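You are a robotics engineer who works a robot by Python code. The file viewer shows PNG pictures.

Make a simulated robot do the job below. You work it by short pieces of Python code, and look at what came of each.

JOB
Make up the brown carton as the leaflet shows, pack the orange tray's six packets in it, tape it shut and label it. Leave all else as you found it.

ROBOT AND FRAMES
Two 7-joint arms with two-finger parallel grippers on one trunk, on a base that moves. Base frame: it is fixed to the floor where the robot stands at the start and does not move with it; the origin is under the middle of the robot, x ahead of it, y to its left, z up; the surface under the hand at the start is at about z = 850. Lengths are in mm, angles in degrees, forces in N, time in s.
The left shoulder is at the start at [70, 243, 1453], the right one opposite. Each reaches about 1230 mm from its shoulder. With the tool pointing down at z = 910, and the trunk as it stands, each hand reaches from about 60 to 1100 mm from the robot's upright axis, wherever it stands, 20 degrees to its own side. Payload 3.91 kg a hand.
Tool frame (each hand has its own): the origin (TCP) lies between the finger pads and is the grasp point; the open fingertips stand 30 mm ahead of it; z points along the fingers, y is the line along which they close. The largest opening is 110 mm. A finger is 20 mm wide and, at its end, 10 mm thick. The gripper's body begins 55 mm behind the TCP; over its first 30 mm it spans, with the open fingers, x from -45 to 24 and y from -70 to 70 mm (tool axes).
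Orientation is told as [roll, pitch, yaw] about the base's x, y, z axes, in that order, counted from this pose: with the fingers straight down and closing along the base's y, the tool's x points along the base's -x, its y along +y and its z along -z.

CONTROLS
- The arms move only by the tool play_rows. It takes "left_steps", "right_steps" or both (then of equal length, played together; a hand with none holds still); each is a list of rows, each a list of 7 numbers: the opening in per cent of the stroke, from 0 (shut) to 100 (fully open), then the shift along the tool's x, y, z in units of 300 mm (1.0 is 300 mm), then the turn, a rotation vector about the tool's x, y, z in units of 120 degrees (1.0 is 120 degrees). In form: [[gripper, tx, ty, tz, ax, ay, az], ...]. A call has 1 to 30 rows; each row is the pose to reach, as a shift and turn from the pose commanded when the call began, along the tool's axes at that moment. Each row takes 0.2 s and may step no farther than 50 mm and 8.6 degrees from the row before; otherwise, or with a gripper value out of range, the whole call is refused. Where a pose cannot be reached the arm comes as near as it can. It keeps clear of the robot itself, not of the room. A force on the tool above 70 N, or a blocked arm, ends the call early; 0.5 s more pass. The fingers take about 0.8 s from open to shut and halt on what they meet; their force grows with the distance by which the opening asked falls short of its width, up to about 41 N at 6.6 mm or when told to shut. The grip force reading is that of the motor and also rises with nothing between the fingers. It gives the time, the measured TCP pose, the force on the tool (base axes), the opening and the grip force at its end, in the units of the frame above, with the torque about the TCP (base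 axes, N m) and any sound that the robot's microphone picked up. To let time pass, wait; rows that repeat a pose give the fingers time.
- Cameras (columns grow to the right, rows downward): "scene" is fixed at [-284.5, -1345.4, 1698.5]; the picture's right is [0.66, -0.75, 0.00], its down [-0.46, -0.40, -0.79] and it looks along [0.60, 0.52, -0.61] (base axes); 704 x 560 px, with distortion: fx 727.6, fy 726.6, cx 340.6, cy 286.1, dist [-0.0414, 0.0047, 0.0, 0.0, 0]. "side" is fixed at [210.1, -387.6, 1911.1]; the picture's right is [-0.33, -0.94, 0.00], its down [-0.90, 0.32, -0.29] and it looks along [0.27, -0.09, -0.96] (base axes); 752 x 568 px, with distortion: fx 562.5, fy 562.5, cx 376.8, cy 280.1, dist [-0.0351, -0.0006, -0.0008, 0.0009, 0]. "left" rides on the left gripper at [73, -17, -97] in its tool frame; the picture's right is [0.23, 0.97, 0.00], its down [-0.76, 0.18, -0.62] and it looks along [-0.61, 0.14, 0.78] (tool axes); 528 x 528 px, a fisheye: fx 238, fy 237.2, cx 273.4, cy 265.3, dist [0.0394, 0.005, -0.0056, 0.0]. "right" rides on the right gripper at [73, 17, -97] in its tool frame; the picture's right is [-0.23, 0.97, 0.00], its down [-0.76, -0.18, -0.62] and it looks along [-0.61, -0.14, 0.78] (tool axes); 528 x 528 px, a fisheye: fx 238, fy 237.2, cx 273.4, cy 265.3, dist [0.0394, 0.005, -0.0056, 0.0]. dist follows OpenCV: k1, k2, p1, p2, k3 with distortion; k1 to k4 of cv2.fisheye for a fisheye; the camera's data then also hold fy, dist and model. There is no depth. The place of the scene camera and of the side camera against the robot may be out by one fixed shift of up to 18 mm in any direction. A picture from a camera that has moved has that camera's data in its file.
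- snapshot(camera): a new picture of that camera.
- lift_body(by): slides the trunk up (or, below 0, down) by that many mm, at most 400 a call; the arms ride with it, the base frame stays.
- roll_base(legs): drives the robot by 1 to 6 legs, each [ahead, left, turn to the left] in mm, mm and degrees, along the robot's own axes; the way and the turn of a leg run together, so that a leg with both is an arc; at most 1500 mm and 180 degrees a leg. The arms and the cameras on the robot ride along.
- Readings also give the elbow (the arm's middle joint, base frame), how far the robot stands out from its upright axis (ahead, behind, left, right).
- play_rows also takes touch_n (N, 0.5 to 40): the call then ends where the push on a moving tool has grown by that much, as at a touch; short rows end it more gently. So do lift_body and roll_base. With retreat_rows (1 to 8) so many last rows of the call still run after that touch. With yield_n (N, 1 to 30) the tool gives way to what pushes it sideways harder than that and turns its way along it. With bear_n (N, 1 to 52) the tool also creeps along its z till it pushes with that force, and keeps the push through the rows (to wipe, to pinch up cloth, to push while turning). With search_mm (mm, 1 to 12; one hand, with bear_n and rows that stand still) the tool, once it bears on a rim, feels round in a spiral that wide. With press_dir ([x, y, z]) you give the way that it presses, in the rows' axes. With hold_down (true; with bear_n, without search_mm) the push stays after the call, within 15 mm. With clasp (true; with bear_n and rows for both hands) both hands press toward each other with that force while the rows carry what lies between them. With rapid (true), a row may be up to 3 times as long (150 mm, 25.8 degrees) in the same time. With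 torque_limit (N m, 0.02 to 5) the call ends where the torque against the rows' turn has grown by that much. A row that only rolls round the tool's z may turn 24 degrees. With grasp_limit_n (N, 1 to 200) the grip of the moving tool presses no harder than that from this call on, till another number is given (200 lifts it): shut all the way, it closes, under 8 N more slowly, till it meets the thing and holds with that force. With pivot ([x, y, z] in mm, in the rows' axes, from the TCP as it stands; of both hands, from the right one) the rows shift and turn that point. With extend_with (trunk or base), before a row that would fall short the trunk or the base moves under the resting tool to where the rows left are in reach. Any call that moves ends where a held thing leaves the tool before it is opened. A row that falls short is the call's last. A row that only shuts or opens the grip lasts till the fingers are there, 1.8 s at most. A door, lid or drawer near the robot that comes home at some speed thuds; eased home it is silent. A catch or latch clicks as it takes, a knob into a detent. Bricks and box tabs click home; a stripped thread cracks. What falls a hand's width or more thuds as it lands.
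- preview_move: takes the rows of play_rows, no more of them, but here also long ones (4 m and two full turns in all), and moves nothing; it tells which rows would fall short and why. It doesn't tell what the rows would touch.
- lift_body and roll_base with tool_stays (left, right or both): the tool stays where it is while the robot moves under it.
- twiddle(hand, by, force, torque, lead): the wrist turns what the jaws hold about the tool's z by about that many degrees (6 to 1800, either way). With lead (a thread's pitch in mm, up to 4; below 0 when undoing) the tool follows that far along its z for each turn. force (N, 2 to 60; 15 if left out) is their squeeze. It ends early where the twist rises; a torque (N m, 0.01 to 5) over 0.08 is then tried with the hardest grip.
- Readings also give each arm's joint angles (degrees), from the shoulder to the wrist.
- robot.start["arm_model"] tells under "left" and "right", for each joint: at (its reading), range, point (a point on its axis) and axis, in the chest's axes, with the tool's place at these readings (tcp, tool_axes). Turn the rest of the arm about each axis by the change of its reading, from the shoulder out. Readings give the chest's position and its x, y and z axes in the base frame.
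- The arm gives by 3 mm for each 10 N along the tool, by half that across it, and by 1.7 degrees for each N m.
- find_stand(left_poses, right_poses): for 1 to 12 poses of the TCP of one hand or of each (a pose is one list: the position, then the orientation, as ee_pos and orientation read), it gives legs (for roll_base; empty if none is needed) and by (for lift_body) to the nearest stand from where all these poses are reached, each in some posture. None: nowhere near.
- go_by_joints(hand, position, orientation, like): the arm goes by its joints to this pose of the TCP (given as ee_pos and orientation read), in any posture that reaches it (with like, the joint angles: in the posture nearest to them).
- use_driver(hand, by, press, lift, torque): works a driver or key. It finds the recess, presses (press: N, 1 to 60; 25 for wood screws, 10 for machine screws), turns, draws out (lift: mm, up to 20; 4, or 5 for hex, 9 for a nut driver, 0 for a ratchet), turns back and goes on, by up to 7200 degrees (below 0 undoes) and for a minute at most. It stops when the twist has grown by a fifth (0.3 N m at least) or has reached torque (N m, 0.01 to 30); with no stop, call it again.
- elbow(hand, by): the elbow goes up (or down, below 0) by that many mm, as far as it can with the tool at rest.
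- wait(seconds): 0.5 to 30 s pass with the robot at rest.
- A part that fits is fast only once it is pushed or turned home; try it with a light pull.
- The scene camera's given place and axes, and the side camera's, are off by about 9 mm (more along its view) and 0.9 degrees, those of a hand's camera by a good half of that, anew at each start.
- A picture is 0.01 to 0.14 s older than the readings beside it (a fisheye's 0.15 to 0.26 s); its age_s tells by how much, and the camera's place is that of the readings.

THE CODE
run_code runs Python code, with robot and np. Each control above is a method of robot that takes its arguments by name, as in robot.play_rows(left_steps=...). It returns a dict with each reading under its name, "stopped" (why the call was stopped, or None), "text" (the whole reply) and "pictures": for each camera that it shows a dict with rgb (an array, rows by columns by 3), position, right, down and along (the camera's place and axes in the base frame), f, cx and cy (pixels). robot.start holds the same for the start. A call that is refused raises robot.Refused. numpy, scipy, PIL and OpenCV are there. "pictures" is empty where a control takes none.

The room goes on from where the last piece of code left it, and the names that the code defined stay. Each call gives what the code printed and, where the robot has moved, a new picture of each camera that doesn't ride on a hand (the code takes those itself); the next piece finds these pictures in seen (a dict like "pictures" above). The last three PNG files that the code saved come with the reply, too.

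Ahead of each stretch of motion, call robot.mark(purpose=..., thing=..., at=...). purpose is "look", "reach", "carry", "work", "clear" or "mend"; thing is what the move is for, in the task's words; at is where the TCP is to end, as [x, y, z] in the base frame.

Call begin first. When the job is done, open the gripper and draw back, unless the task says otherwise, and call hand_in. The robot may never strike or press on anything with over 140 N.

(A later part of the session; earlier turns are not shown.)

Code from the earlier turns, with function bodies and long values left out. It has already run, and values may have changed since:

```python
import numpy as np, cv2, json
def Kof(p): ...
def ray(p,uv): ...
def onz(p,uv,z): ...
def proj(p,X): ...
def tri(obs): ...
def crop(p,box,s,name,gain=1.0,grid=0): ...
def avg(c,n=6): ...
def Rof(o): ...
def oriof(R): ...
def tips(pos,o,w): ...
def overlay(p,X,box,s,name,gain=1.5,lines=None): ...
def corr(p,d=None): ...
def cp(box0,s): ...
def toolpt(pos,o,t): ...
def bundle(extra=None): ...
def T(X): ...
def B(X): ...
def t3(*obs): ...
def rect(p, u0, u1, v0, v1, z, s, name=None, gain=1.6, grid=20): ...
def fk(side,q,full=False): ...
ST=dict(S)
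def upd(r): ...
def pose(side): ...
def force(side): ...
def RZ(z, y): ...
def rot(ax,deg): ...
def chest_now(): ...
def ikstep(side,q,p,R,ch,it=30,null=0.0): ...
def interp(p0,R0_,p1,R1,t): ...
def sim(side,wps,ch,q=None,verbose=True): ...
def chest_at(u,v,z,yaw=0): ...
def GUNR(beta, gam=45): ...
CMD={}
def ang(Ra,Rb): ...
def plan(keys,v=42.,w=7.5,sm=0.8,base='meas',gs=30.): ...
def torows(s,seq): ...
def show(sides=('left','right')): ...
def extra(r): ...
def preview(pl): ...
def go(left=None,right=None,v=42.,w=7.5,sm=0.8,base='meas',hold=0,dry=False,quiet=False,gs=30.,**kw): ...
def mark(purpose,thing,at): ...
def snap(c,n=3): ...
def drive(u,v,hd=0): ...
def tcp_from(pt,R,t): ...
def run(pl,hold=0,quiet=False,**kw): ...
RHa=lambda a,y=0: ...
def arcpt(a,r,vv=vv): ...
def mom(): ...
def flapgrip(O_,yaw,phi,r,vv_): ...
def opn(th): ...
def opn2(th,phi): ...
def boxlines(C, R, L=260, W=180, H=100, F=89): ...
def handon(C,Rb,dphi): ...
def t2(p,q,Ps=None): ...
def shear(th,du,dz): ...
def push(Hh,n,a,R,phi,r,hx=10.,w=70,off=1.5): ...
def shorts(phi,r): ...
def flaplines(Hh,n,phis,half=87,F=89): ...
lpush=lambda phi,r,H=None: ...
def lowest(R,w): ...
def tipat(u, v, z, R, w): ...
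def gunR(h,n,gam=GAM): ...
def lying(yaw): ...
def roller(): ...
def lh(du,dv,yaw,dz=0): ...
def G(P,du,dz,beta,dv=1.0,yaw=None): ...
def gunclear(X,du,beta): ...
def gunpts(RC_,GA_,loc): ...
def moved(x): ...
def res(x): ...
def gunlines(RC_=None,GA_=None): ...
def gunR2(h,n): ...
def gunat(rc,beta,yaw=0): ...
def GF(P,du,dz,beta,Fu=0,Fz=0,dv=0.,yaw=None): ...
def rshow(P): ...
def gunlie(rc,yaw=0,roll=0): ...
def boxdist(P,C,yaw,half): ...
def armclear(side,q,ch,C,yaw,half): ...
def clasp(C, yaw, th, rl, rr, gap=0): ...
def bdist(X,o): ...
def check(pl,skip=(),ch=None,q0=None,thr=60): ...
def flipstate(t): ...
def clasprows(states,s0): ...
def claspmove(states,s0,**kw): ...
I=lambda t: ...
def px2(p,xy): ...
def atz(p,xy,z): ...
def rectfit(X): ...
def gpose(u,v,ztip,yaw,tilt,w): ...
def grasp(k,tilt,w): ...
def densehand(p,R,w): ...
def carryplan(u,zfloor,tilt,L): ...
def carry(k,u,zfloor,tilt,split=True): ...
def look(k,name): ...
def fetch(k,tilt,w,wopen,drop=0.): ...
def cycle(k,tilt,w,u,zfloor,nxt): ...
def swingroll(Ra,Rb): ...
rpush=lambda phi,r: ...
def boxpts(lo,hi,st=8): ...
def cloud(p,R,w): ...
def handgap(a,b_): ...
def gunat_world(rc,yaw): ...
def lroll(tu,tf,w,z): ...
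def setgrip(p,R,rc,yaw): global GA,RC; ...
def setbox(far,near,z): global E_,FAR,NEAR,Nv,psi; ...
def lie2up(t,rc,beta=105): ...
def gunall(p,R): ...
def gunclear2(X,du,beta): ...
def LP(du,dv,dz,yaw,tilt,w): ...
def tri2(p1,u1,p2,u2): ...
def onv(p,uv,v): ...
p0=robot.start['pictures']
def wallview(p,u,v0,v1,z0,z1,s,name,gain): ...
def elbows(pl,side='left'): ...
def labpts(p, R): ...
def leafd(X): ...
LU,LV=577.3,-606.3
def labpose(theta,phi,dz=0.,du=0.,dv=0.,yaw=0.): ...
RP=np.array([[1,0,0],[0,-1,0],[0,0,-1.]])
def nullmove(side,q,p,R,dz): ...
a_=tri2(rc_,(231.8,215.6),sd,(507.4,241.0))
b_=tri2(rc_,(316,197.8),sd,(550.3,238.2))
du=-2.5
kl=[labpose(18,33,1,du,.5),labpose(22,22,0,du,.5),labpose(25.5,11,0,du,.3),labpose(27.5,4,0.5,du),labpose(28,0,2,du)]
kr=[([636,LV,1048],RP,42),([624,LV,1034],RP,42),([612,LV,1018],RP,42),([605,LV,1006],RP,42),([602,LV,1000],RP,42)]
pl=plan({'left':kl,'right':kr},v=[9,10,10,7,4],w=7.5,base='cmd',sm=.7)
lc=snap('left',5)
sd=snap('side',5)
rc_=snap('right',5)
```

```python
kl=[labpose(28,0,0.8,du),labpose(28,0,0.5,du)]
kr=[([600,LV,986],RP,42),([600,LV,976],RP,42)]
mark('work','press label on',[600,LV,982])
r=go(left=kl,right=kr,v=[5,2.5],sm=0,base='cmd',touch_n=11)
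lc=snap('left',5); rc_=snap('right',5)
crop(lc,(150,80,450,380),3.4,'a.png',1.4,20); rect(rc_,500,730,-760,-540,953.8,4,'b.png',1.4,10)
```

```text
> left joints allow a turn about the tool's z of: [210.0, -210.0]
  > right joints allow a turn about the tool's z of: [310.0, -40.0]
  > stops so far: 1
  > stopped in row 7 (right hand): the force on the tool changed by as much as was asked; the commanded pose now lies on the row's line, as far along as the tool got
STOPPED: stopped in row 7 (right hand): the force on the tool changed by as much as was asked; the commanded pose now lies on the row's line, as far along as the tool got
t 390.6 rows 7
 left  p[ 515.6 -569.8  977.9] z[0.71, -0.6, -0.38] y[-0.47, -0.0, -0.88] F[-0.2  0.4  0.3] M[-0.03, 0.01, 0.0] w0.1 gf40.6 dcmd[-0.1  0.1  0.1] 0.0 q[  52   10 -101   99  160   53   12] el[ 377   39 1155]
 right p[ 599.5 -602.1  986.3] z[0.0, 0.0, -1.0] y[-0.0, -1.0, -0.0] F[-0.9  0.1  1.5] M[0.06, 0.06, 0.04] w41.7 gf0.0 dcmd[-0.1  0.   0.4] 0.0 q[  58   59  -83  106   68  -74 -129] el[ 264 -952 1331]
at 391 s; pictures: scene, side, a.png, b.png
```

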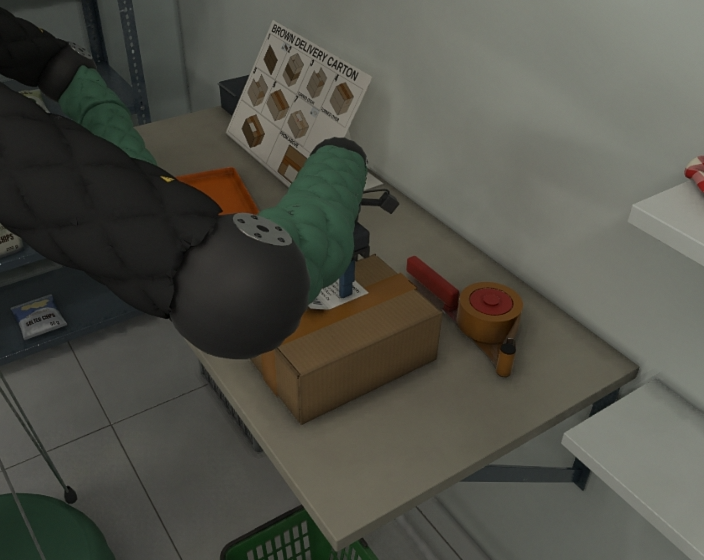

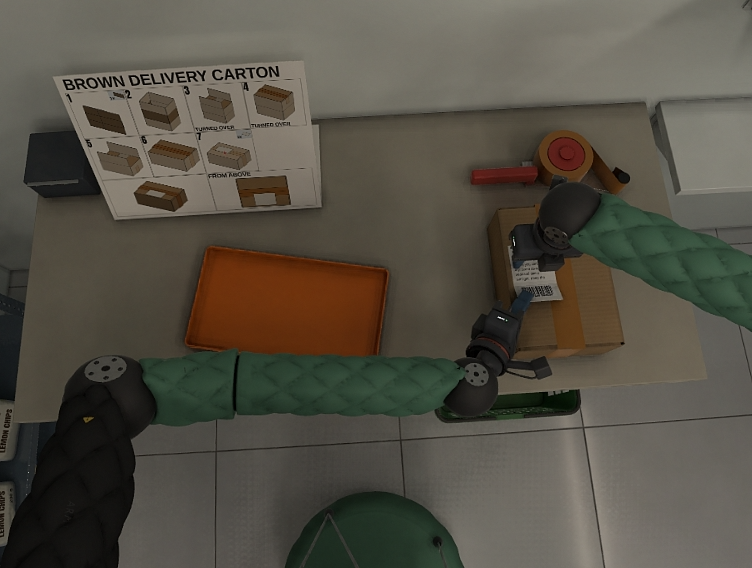

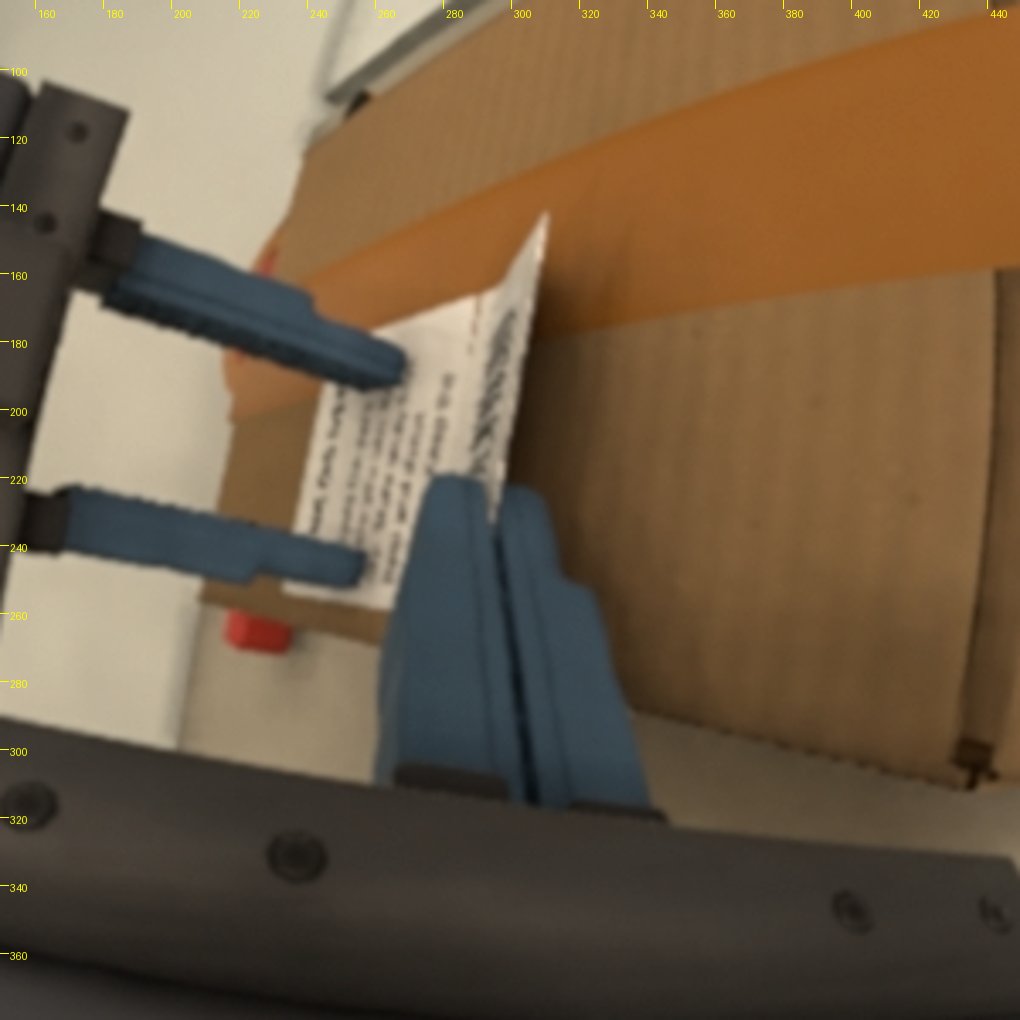

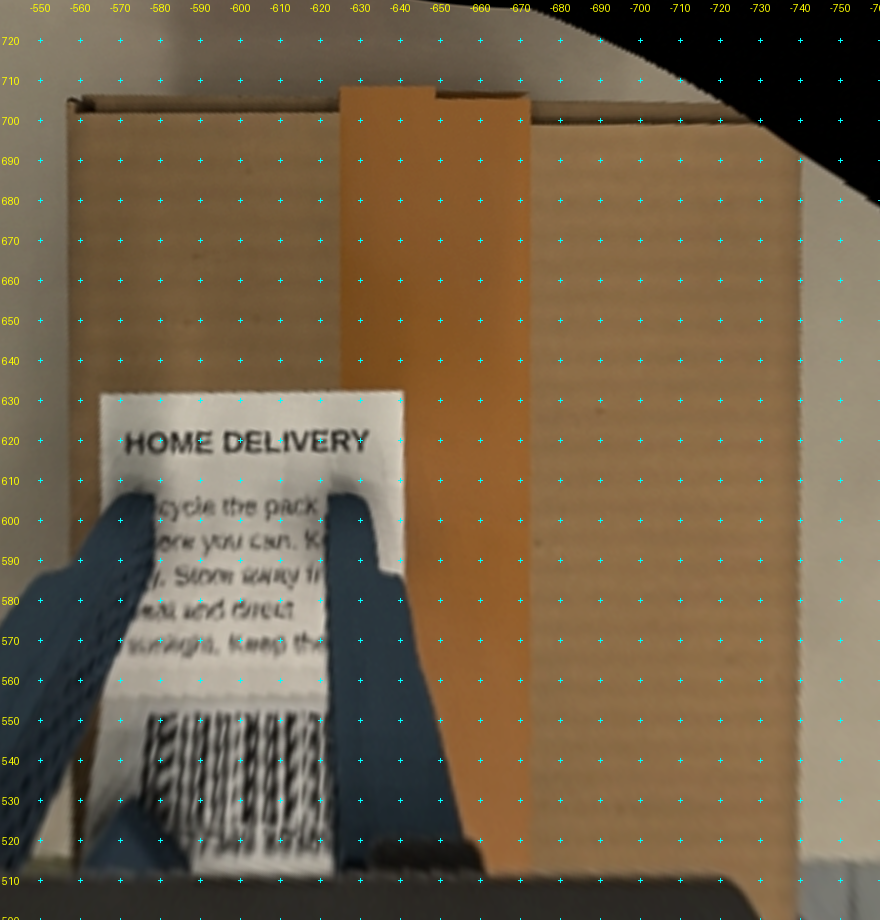

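```python
pa,Ra=pose('left'); pb,Rb=pose('right')
up=-Ra[:,1]; back=-Ra[:,2]
pbd=pb+[0,0,-2.5]
mark('clear','label',[420,-470,1060])
r=run({'left':[(pa,Ra,0),(pa+1.5*up,Ra,4),(pa+4*up,Ra,9)],'right':[(pb+[0,0,-1.5],Rb,42),(pbd,Rb,42),(pbd,Rb,42)]})
if not r['stopped']:
    kl=[(pa+4*up+30*back,Ra,9),(pa+6*up+70*back,Ra,14),(np.array([425,-470,1050.]),Ra,40)]
    pl=plan({'left':kl},v=[12,22,30],base='cmd',sm=.6,gs=20)
    o=check(pl); pv=preview(pl)
    lc=snap('left',3); crop(lc,(150,80,450,380),3.4,'a.png',1.4,20)
```

```text
> left joints allow a turn about the tool's z of: [210.0, -200.0]
  > right joints allow a turn about the tool's z of: [310.0, -40.0]
  > stops so far: 1
t 392.0 rows 3
 left  p[ 518.3 -568.5  982.4] z[0.71, -0.6, -0.37] y[-0.46, -0.0, -0.89] F[ 0.4 -0.2  0.1] M[0.05, -0.02, 0.05] w8.3 gf0.1 dcmd[0.8 1.4 1. ] 0.3 q[  52   10 -100   99  160   53   12] el[ 377   41 1154]
 right p[ 600.  -602.   986.1] z[0.0, 0.0, -1.0] y[-0.0, -1.0, -0.0] F[-1.2  0.4  6.8] M[0.06, 0.08, -0.04] w41.7 gf0.0 dcmd[0.5 0.  2.3] 0.1 q[  58   59  -83  106   67  -74 -129] el[ 260 -952 1328]
left rows 9 ikerr 0 q [  52   20 -102  119  161   62    9] elbow [ 362.  137. 1171.] {'box/hand': (2, 0)}
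preview 9 rows: every row is in reach
at 392 s; pictures: scene, side, a.png
```

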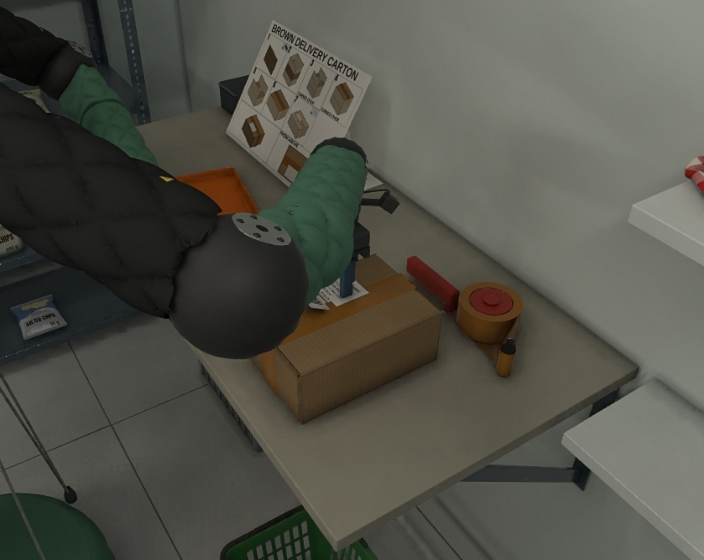

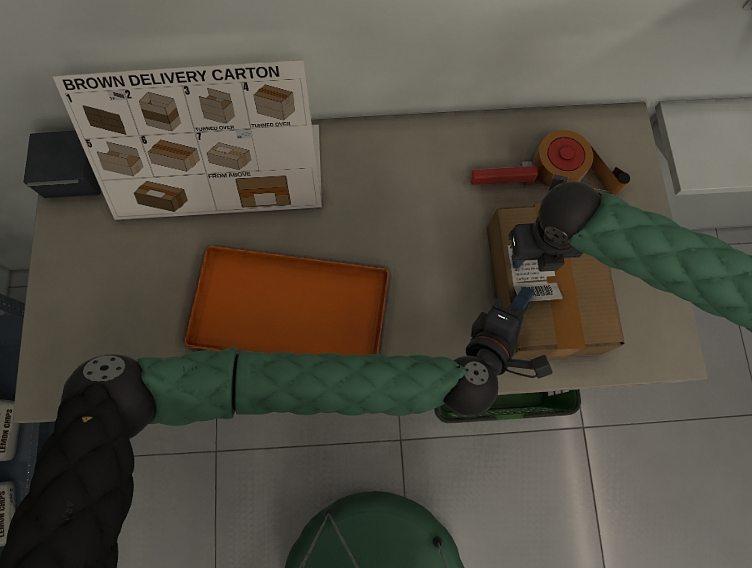

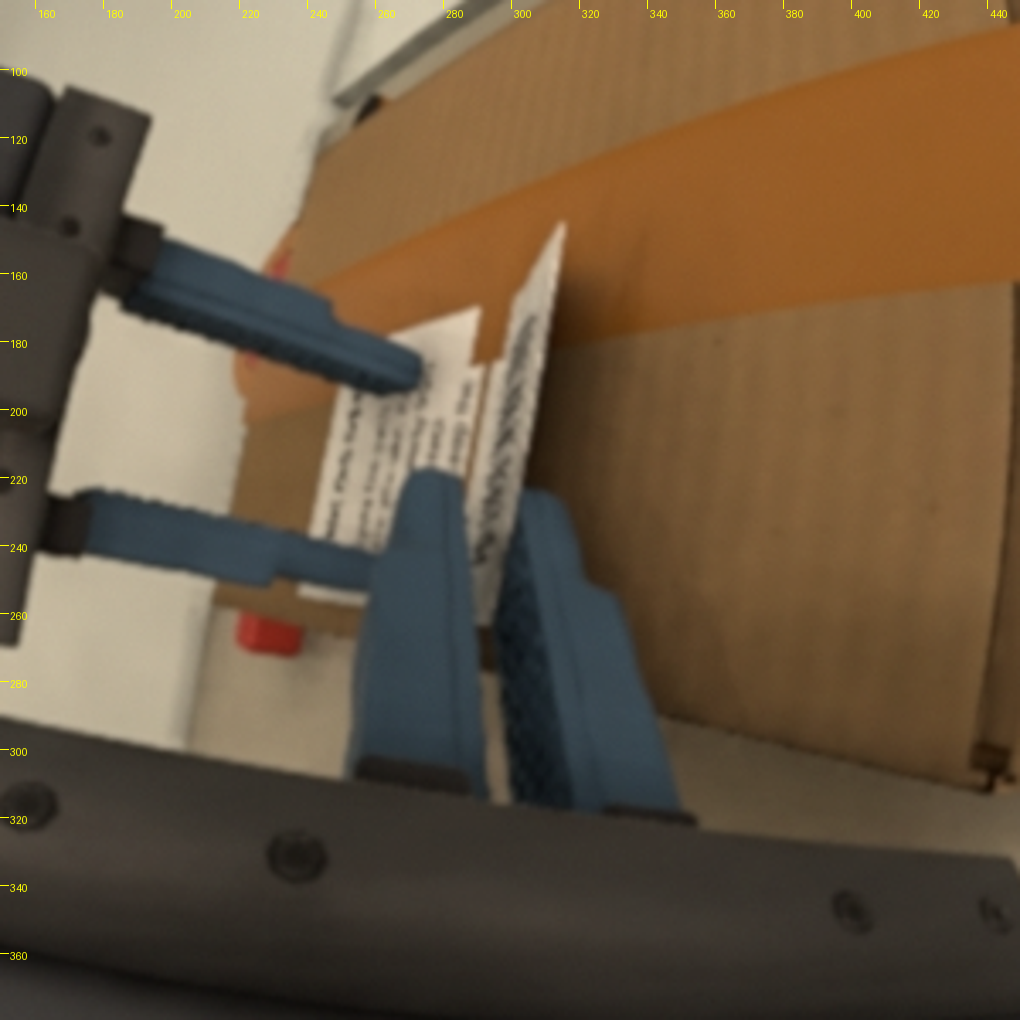

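```python
r=run(pl)
show(('right',))
lc=snap('left',5); rc_=snap('right',5); sd=snap('side',5)
crop(lc,(150,80,450,380),3.4,'a.png',1.4,20); rect(rc_,500,730,-760,-540,953.8,4,'b.png',1.4,10); crop(sd,(470,190,640,370),5.5,'c.png',1.3,20)
```

```text
> left joints allow a turn about the tool's z of: [220.0, -200.0]
  > stops so far: 1
t 394.4 rows 9
 left  p[ 424.5 -467.6 1049.5] z[0.71, -0.6, -0.37] y[-0.46, -0.0, -0.89] F[-0.1 -0.7  0.4] M[0.0, 0.0, 0.01] w39.0 gf0.0 dcmd[-0.5  2.4 -0.5] 0.5 q[  52   21 -102  120  159   63    9] el[ 357  142 1168]
 right p[ 600.  -602.   986.1] z[0.0, 0.0, -1.0] y[-0.0, -1.0, -0.0] F[-1.3 -0.2  7. ] M[0.07, 0.05, 0.02] w41.7 gf0.1 dcmd[0.5 0.  2.3] 0.1 q[  58   59  -83  105   68  -74 -129] el[ 260 -952 1328]
at 394 s; pictures: scene, side, a.png, b.png, c.png
```

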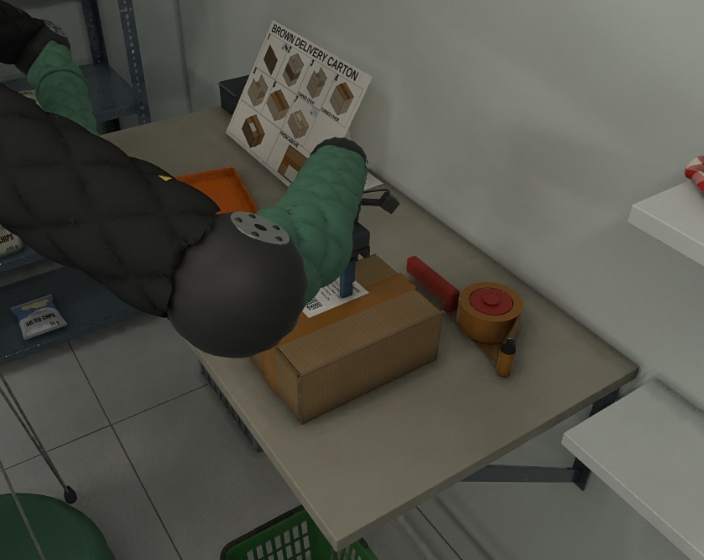

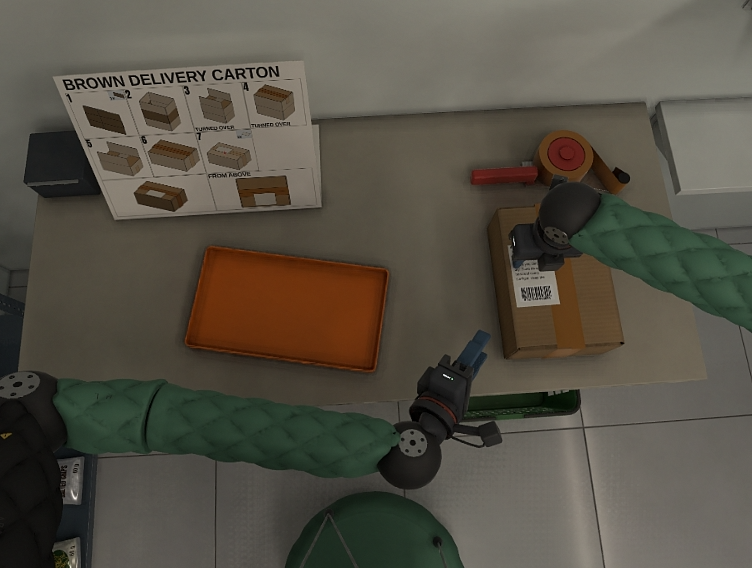

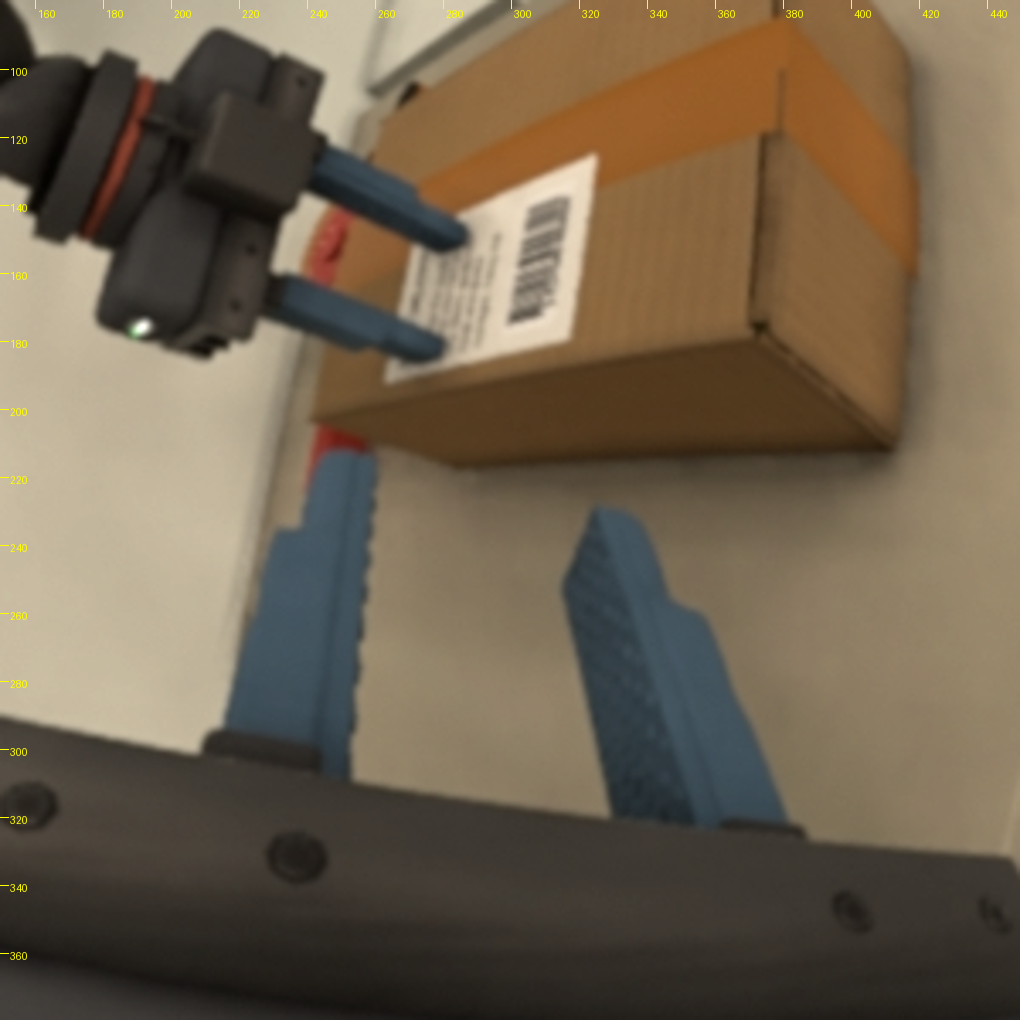

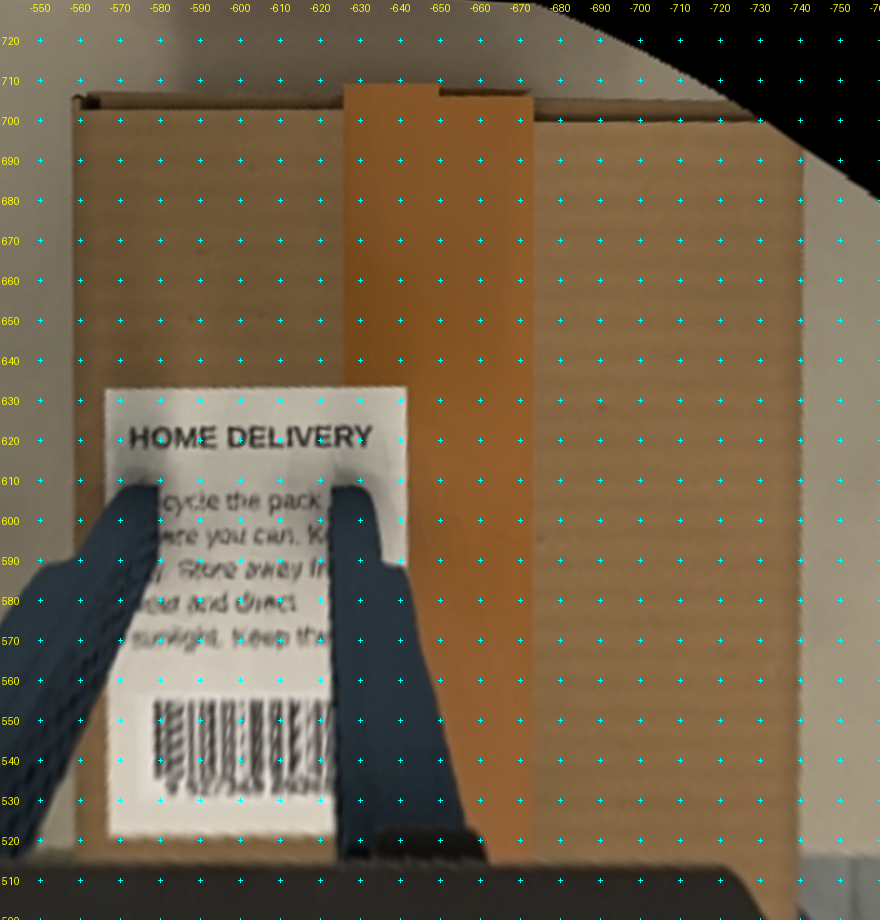

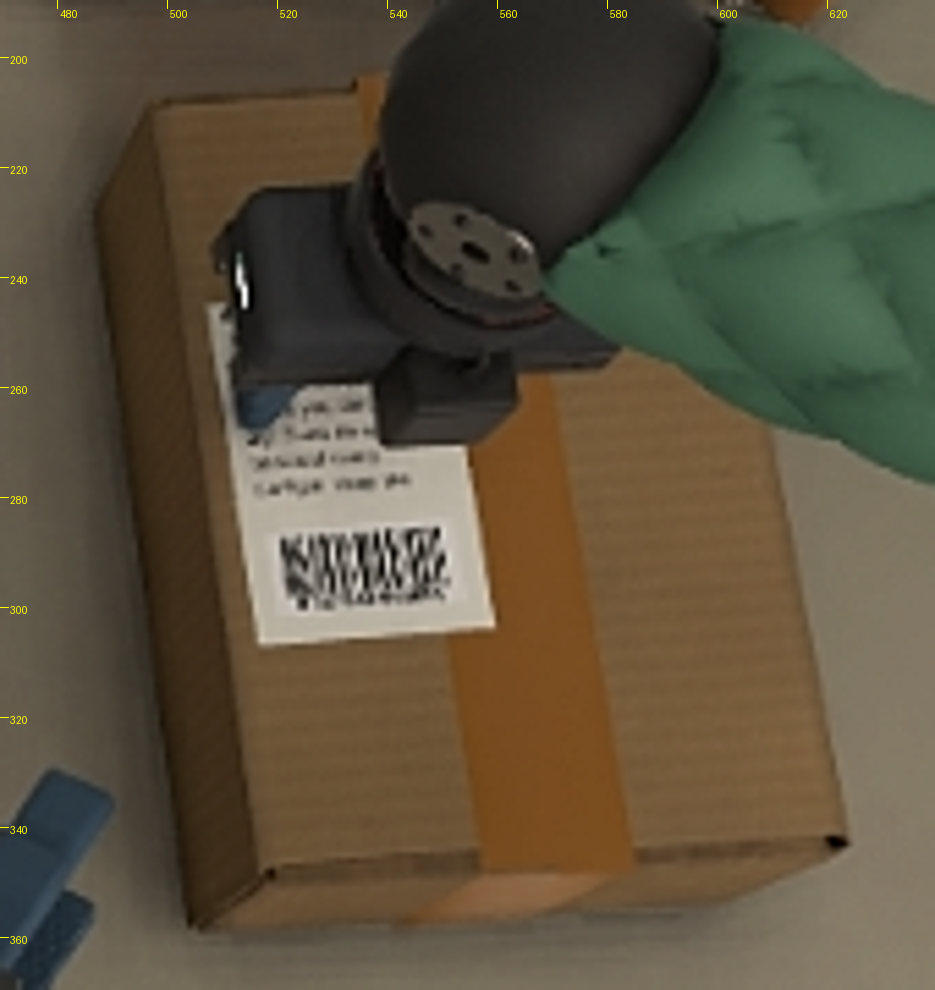

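```python
V=-604.5; ZP=982.6; ZU=994
def press(u,w):
    k=[(np.array([CMD['right'][0][0],V,ZU-2]),RP,None),([u,V,ZU+1],RP,w),([u,V,ZU-4],RP,w),([u,V,ZP],RP,w)]
    mark('work','press label on',[u,V,986])
    return go(right=k,v=[9,20,5,3.5],sm=.35,base='cmd',gs=22,hold=2)
for u,w in((620,48),(576,6),(534,48)):
    r=press(u,w)
    if r['stopped']: break
lc=snap('left',5); rc_=snap('right',5)
crop(lc,(200,80,450,260),4,'a.png',1.4,20); rect(rc_,470,700,-760,-540,953.8,4,'b.png',1.4,10)
```

```text
> left_mean force: [0.0, -0.37, 0.24]
  > right_mean force: [0.86, -2.9, 10.65]
  > right joints allow a turn about the tool's z of: [350.0, -40.0]
  > stops so far: 1
t 396.3 rows 9
 right p[ 619.4 -605.9  985.4] z[0.01, -0.0, -1.0] y[-0.01, -1.0, -0.0] F[ 1.7 -1.9 10. ] M[0.19, 0.03, 0.0] w47.4 gf0.0 dcmd[-0.6 -1.4  2.8] 0.5 q[  58   58  -83  103   68  -74 -130] el[ 274 -940 1328]
  > left_mean force: [-0.11, -0.18, -0.12]
  > right_mean force: [0.18, -0.91, 8.43]
  > right joints allow a turn about the tool's z of: [310.0, -40.0]
  > stops so far: 1
t 398.4 rows 10
 right p[ 576.2 -606.1  985.4] z[0.0, -0.0, -1.0] y[0.0, -1.0, 0.0] F[-0.4 -1.5  9.3] M[0.03, 0.06, -0.03] w6.8 gf0.0 dcmd[ 0.2 -1.6  2.8] 0.1 q[  56   61  -83  108   66  -74 -128] el[ 249 -959 1333]
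  > left_mean force: [-0.22, -0.09, -0.15]
  > right_mean force: [0.38, 1.15, 11.64]
  > right joints allow a turn about the tool's z of: [340.0, -50.0]
  > stops so far: 1
t 400.5 rows 10
 right p[ 534.5 -604.5  984.8] z[0.0, 0.0, -1.0] y[0.0, -1.0, 0.0] F[-1.8  1.9 12.5] M[0.19, 0.04, -0.03] w48.4 gf0.4 dcmd[0.5 0.  2.2] 0.1 q[  55   63  -84  113   65  -73 -125] el[ 228 -974 1341]
at 401 s; pictures: scene, side, a.png, b.png
```

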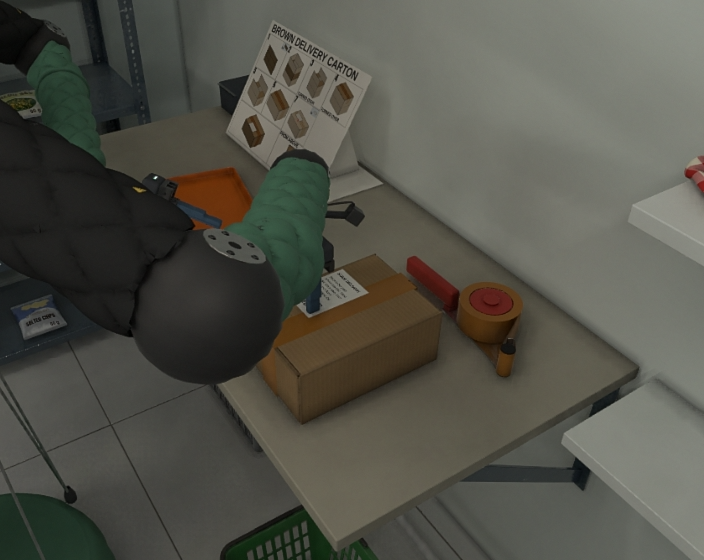

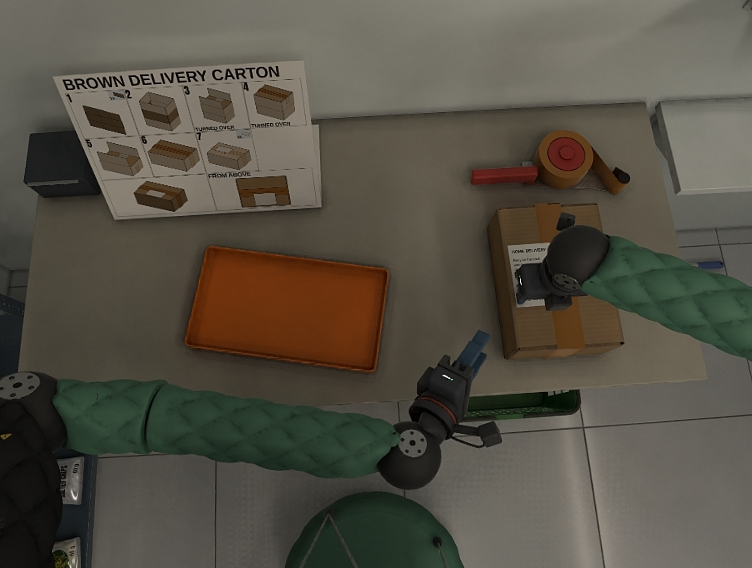

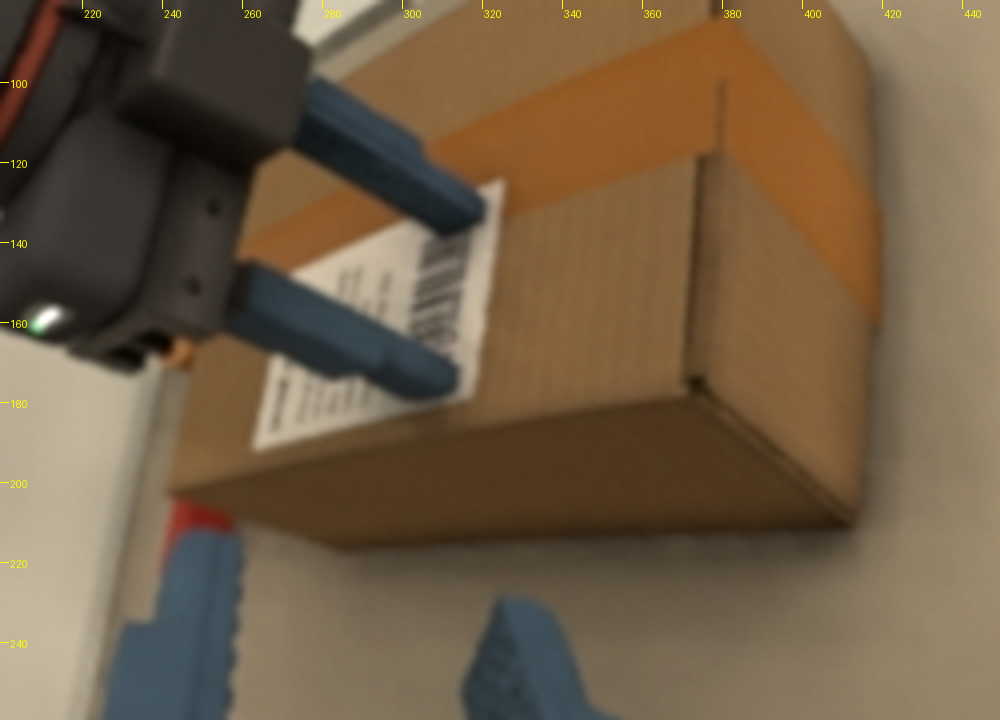

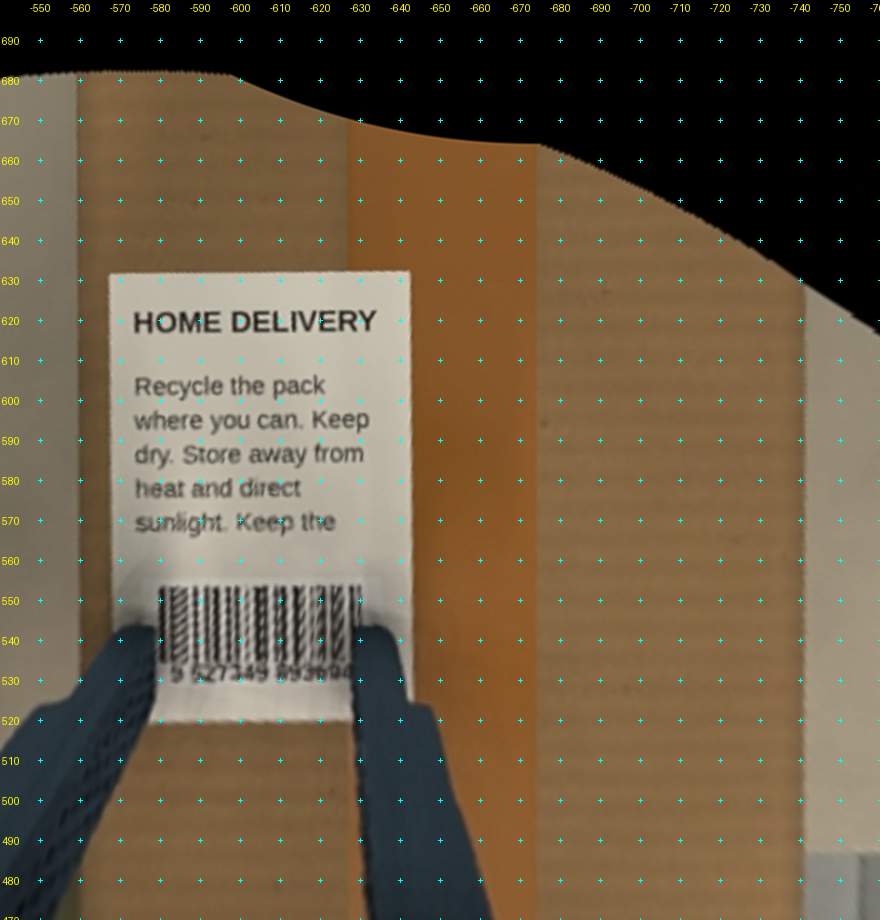

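```python
pa,Ra=CMD['left']; pb,Rb=CMD['right']
kr=[(pb+[0,0,22],RP,48),(np.array([530,-640,1075.]),RP,85),(np.array([520,-690,1130.]),RP,110)]
kl=[(pa+[-3,4,3],Ra,50),(pa+[-10,25,20],Ra,85),(pa+[-15,45,40],Ra,110)]
pl=plan({'left':kl,'right':kr},v=[14,32,32],base='cmd',sm=.6,gs=25)
o=check(pl); pv=preview(pl); print(pv['text'])
if 'every row is in reach' in pv['text']:
    mark('clear','carton',kr[-1][0])
    r=run(pl)
lc=snap('left',5); rc_=snap('right',5); sd=snap('side',5); sc=snap('scene',5)
crop(lc,(0,0,528,528),2,'a.png',1.4); rect(rc_,420,730,-770,-540,953.8,3.4,'b.png',1.4,20); crop(sd,(0,0,752,568),1.5,'c.png',1.3)
```

```text
left rows 9 ikerr 0 q [  55   25 -102  126  163   64    8] elbow [ 358.  181. 1194.] {}
right rows 9 ikerr 0 q [  63   75  -79  119   76  -80 -133] elbow [  158. -1021.  1420.] {'box/hand': (2, 0)}
arm-arm 67 0
preview 9 rows: every row is in reach
every row is in reach
  > left joints allow a turn about the tool's z of: [220.0, -190.0]
  > right joints allow a turn about the tool's z of: [300.0, -40.0]
  > stops so far: 1
t 402.7 rows 9
 left  p[ 410.9 -422.4 1088.2] z[0.71, -0.6, -0.37] y[-0.46, -0.0, -0.89] F[ 0.4 -1.1 -0.5] M[0.0, 0.03, -0.02] w109.0 gf0.0 dcmd[ 0.9  2.6 -1.8] 0.4 q[  54   26 -102  127  161   64    8] el[ 353  189 1189]
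 right p[ 519.4 -691.1 1129.3] z[0.0, -0.0, -1.0] y[-0.0, -1.0, 0.0] F[-0.1 -0.  -0.6] M[-0.01, 0.02, -0.04] w109.2 gf0.1 dcmd[-0.6 -1.1 -0.7] 0.1 q[  61   76  -78  121   75  -80 -132] el[  152 -1024  1421]
at 403 s; pictures: scene, side, a.png, b.png, c.png
```

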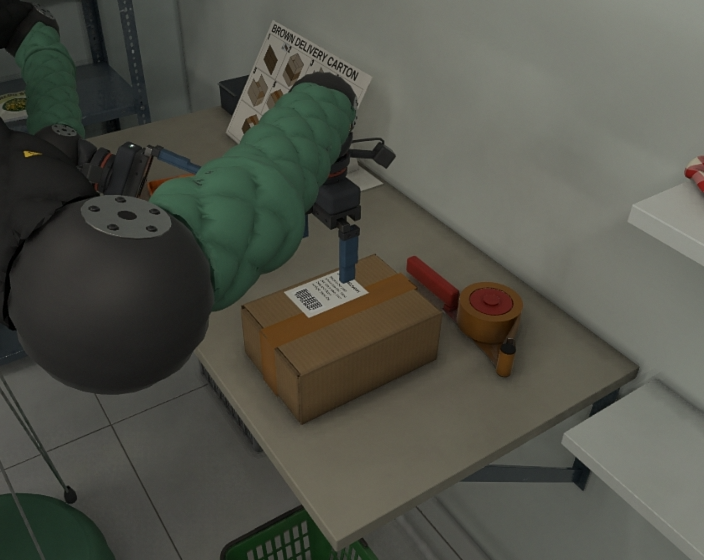

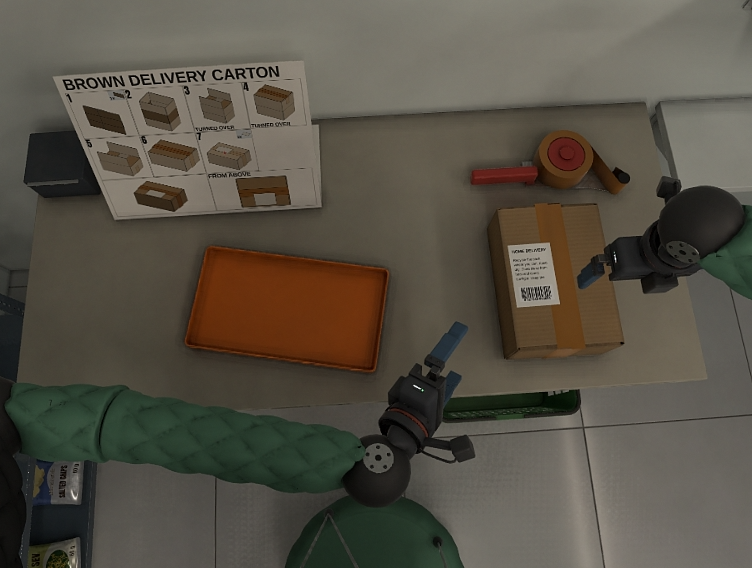

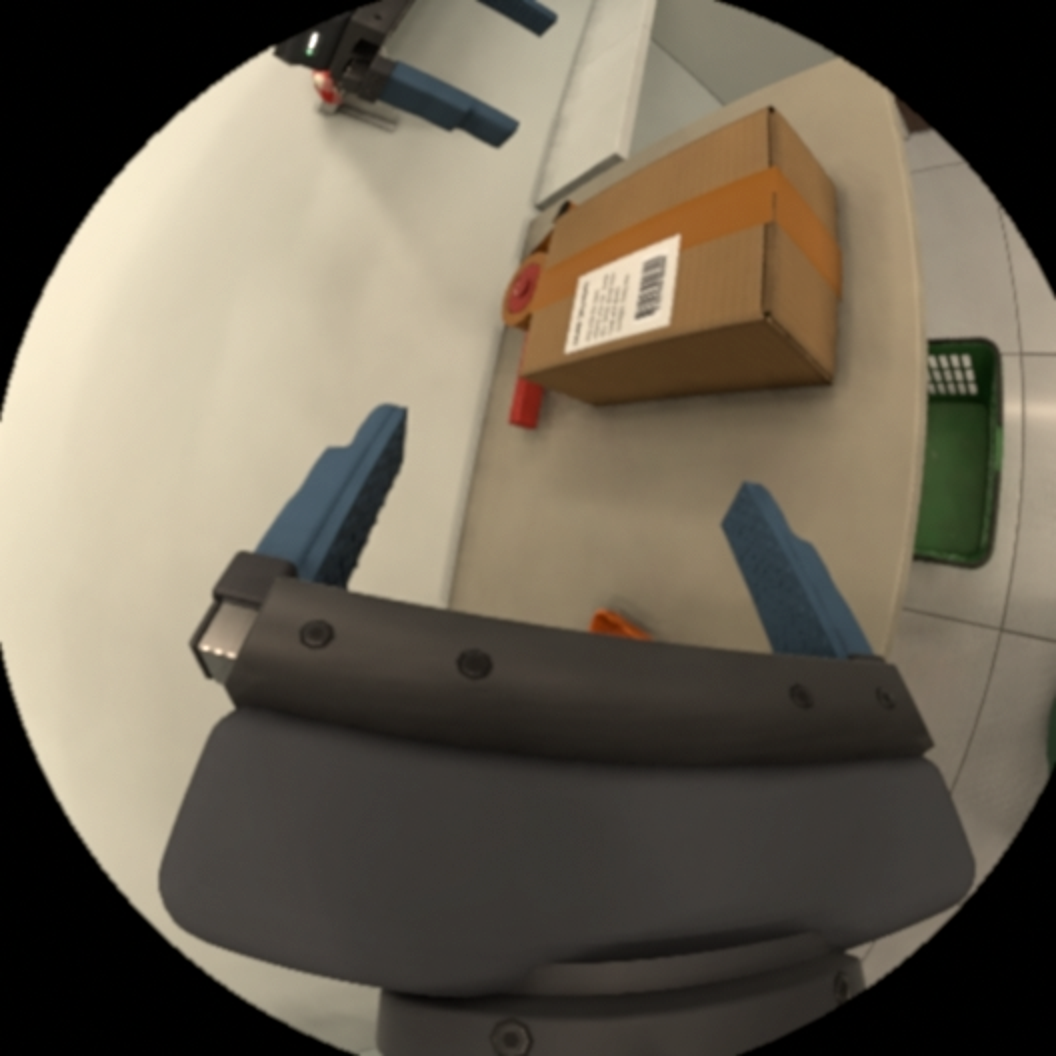

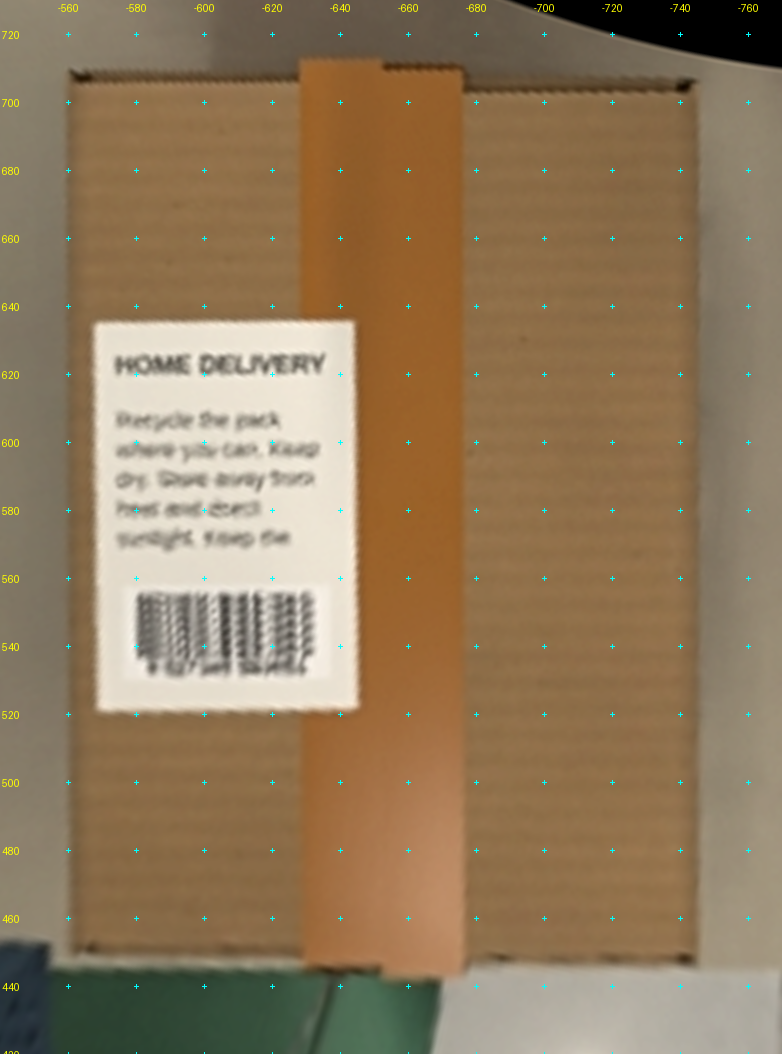

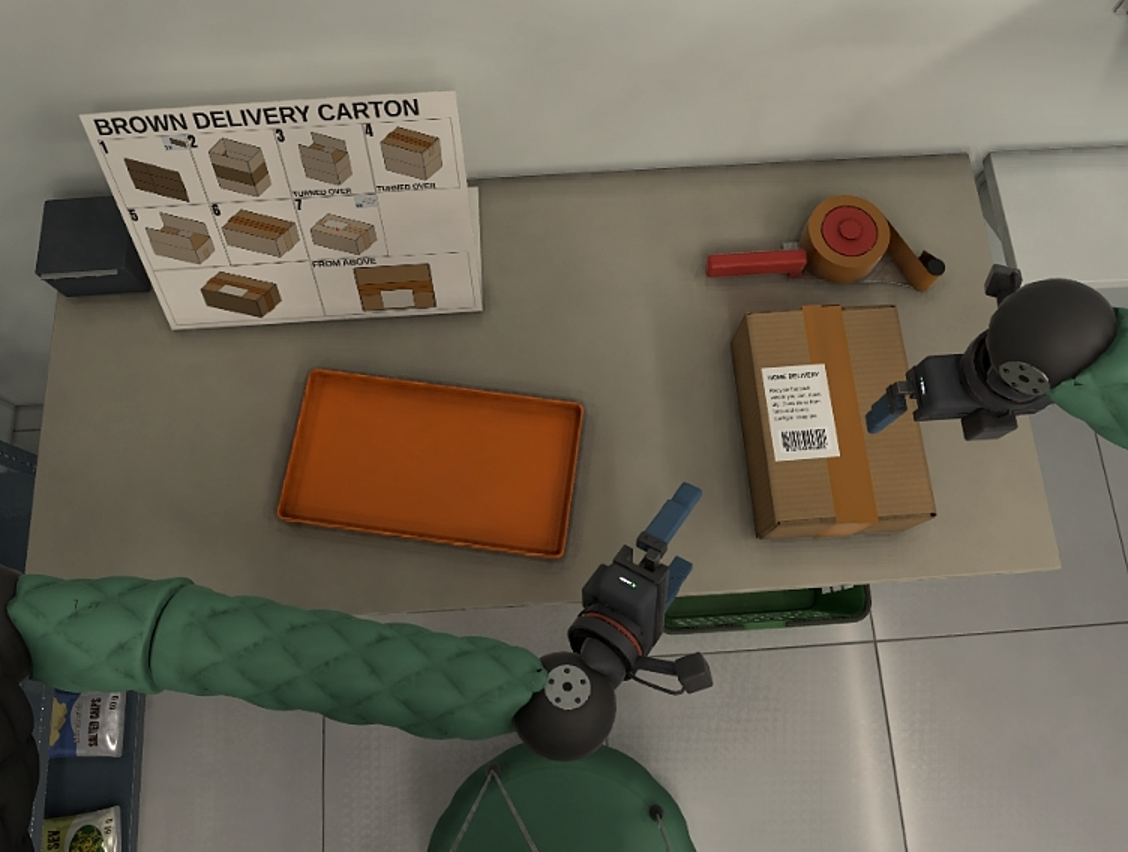

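```python
def blend(a,b):
    ga=a['rgb'].astype(float).mean(2); gb=b['rgb'].astype(float).mean(2); gb*=np.median(ga)/np.median(gb)
    return np.clip(np.stack([ga,gb,gb],2)*1.4,0,255).astype(np.uint8)
crop(blend(p0['side'],sd),(0,0,752,568),1.5,'a.png'); crop(blend(p0['scene'],sc),(0,0,704,560),1.5,'b.png')
print(ST['left_grip_width'], ST['right_grip_width'])
```

```text
109.0 109.2
at 403 s; pictures: a.png, b.png
```

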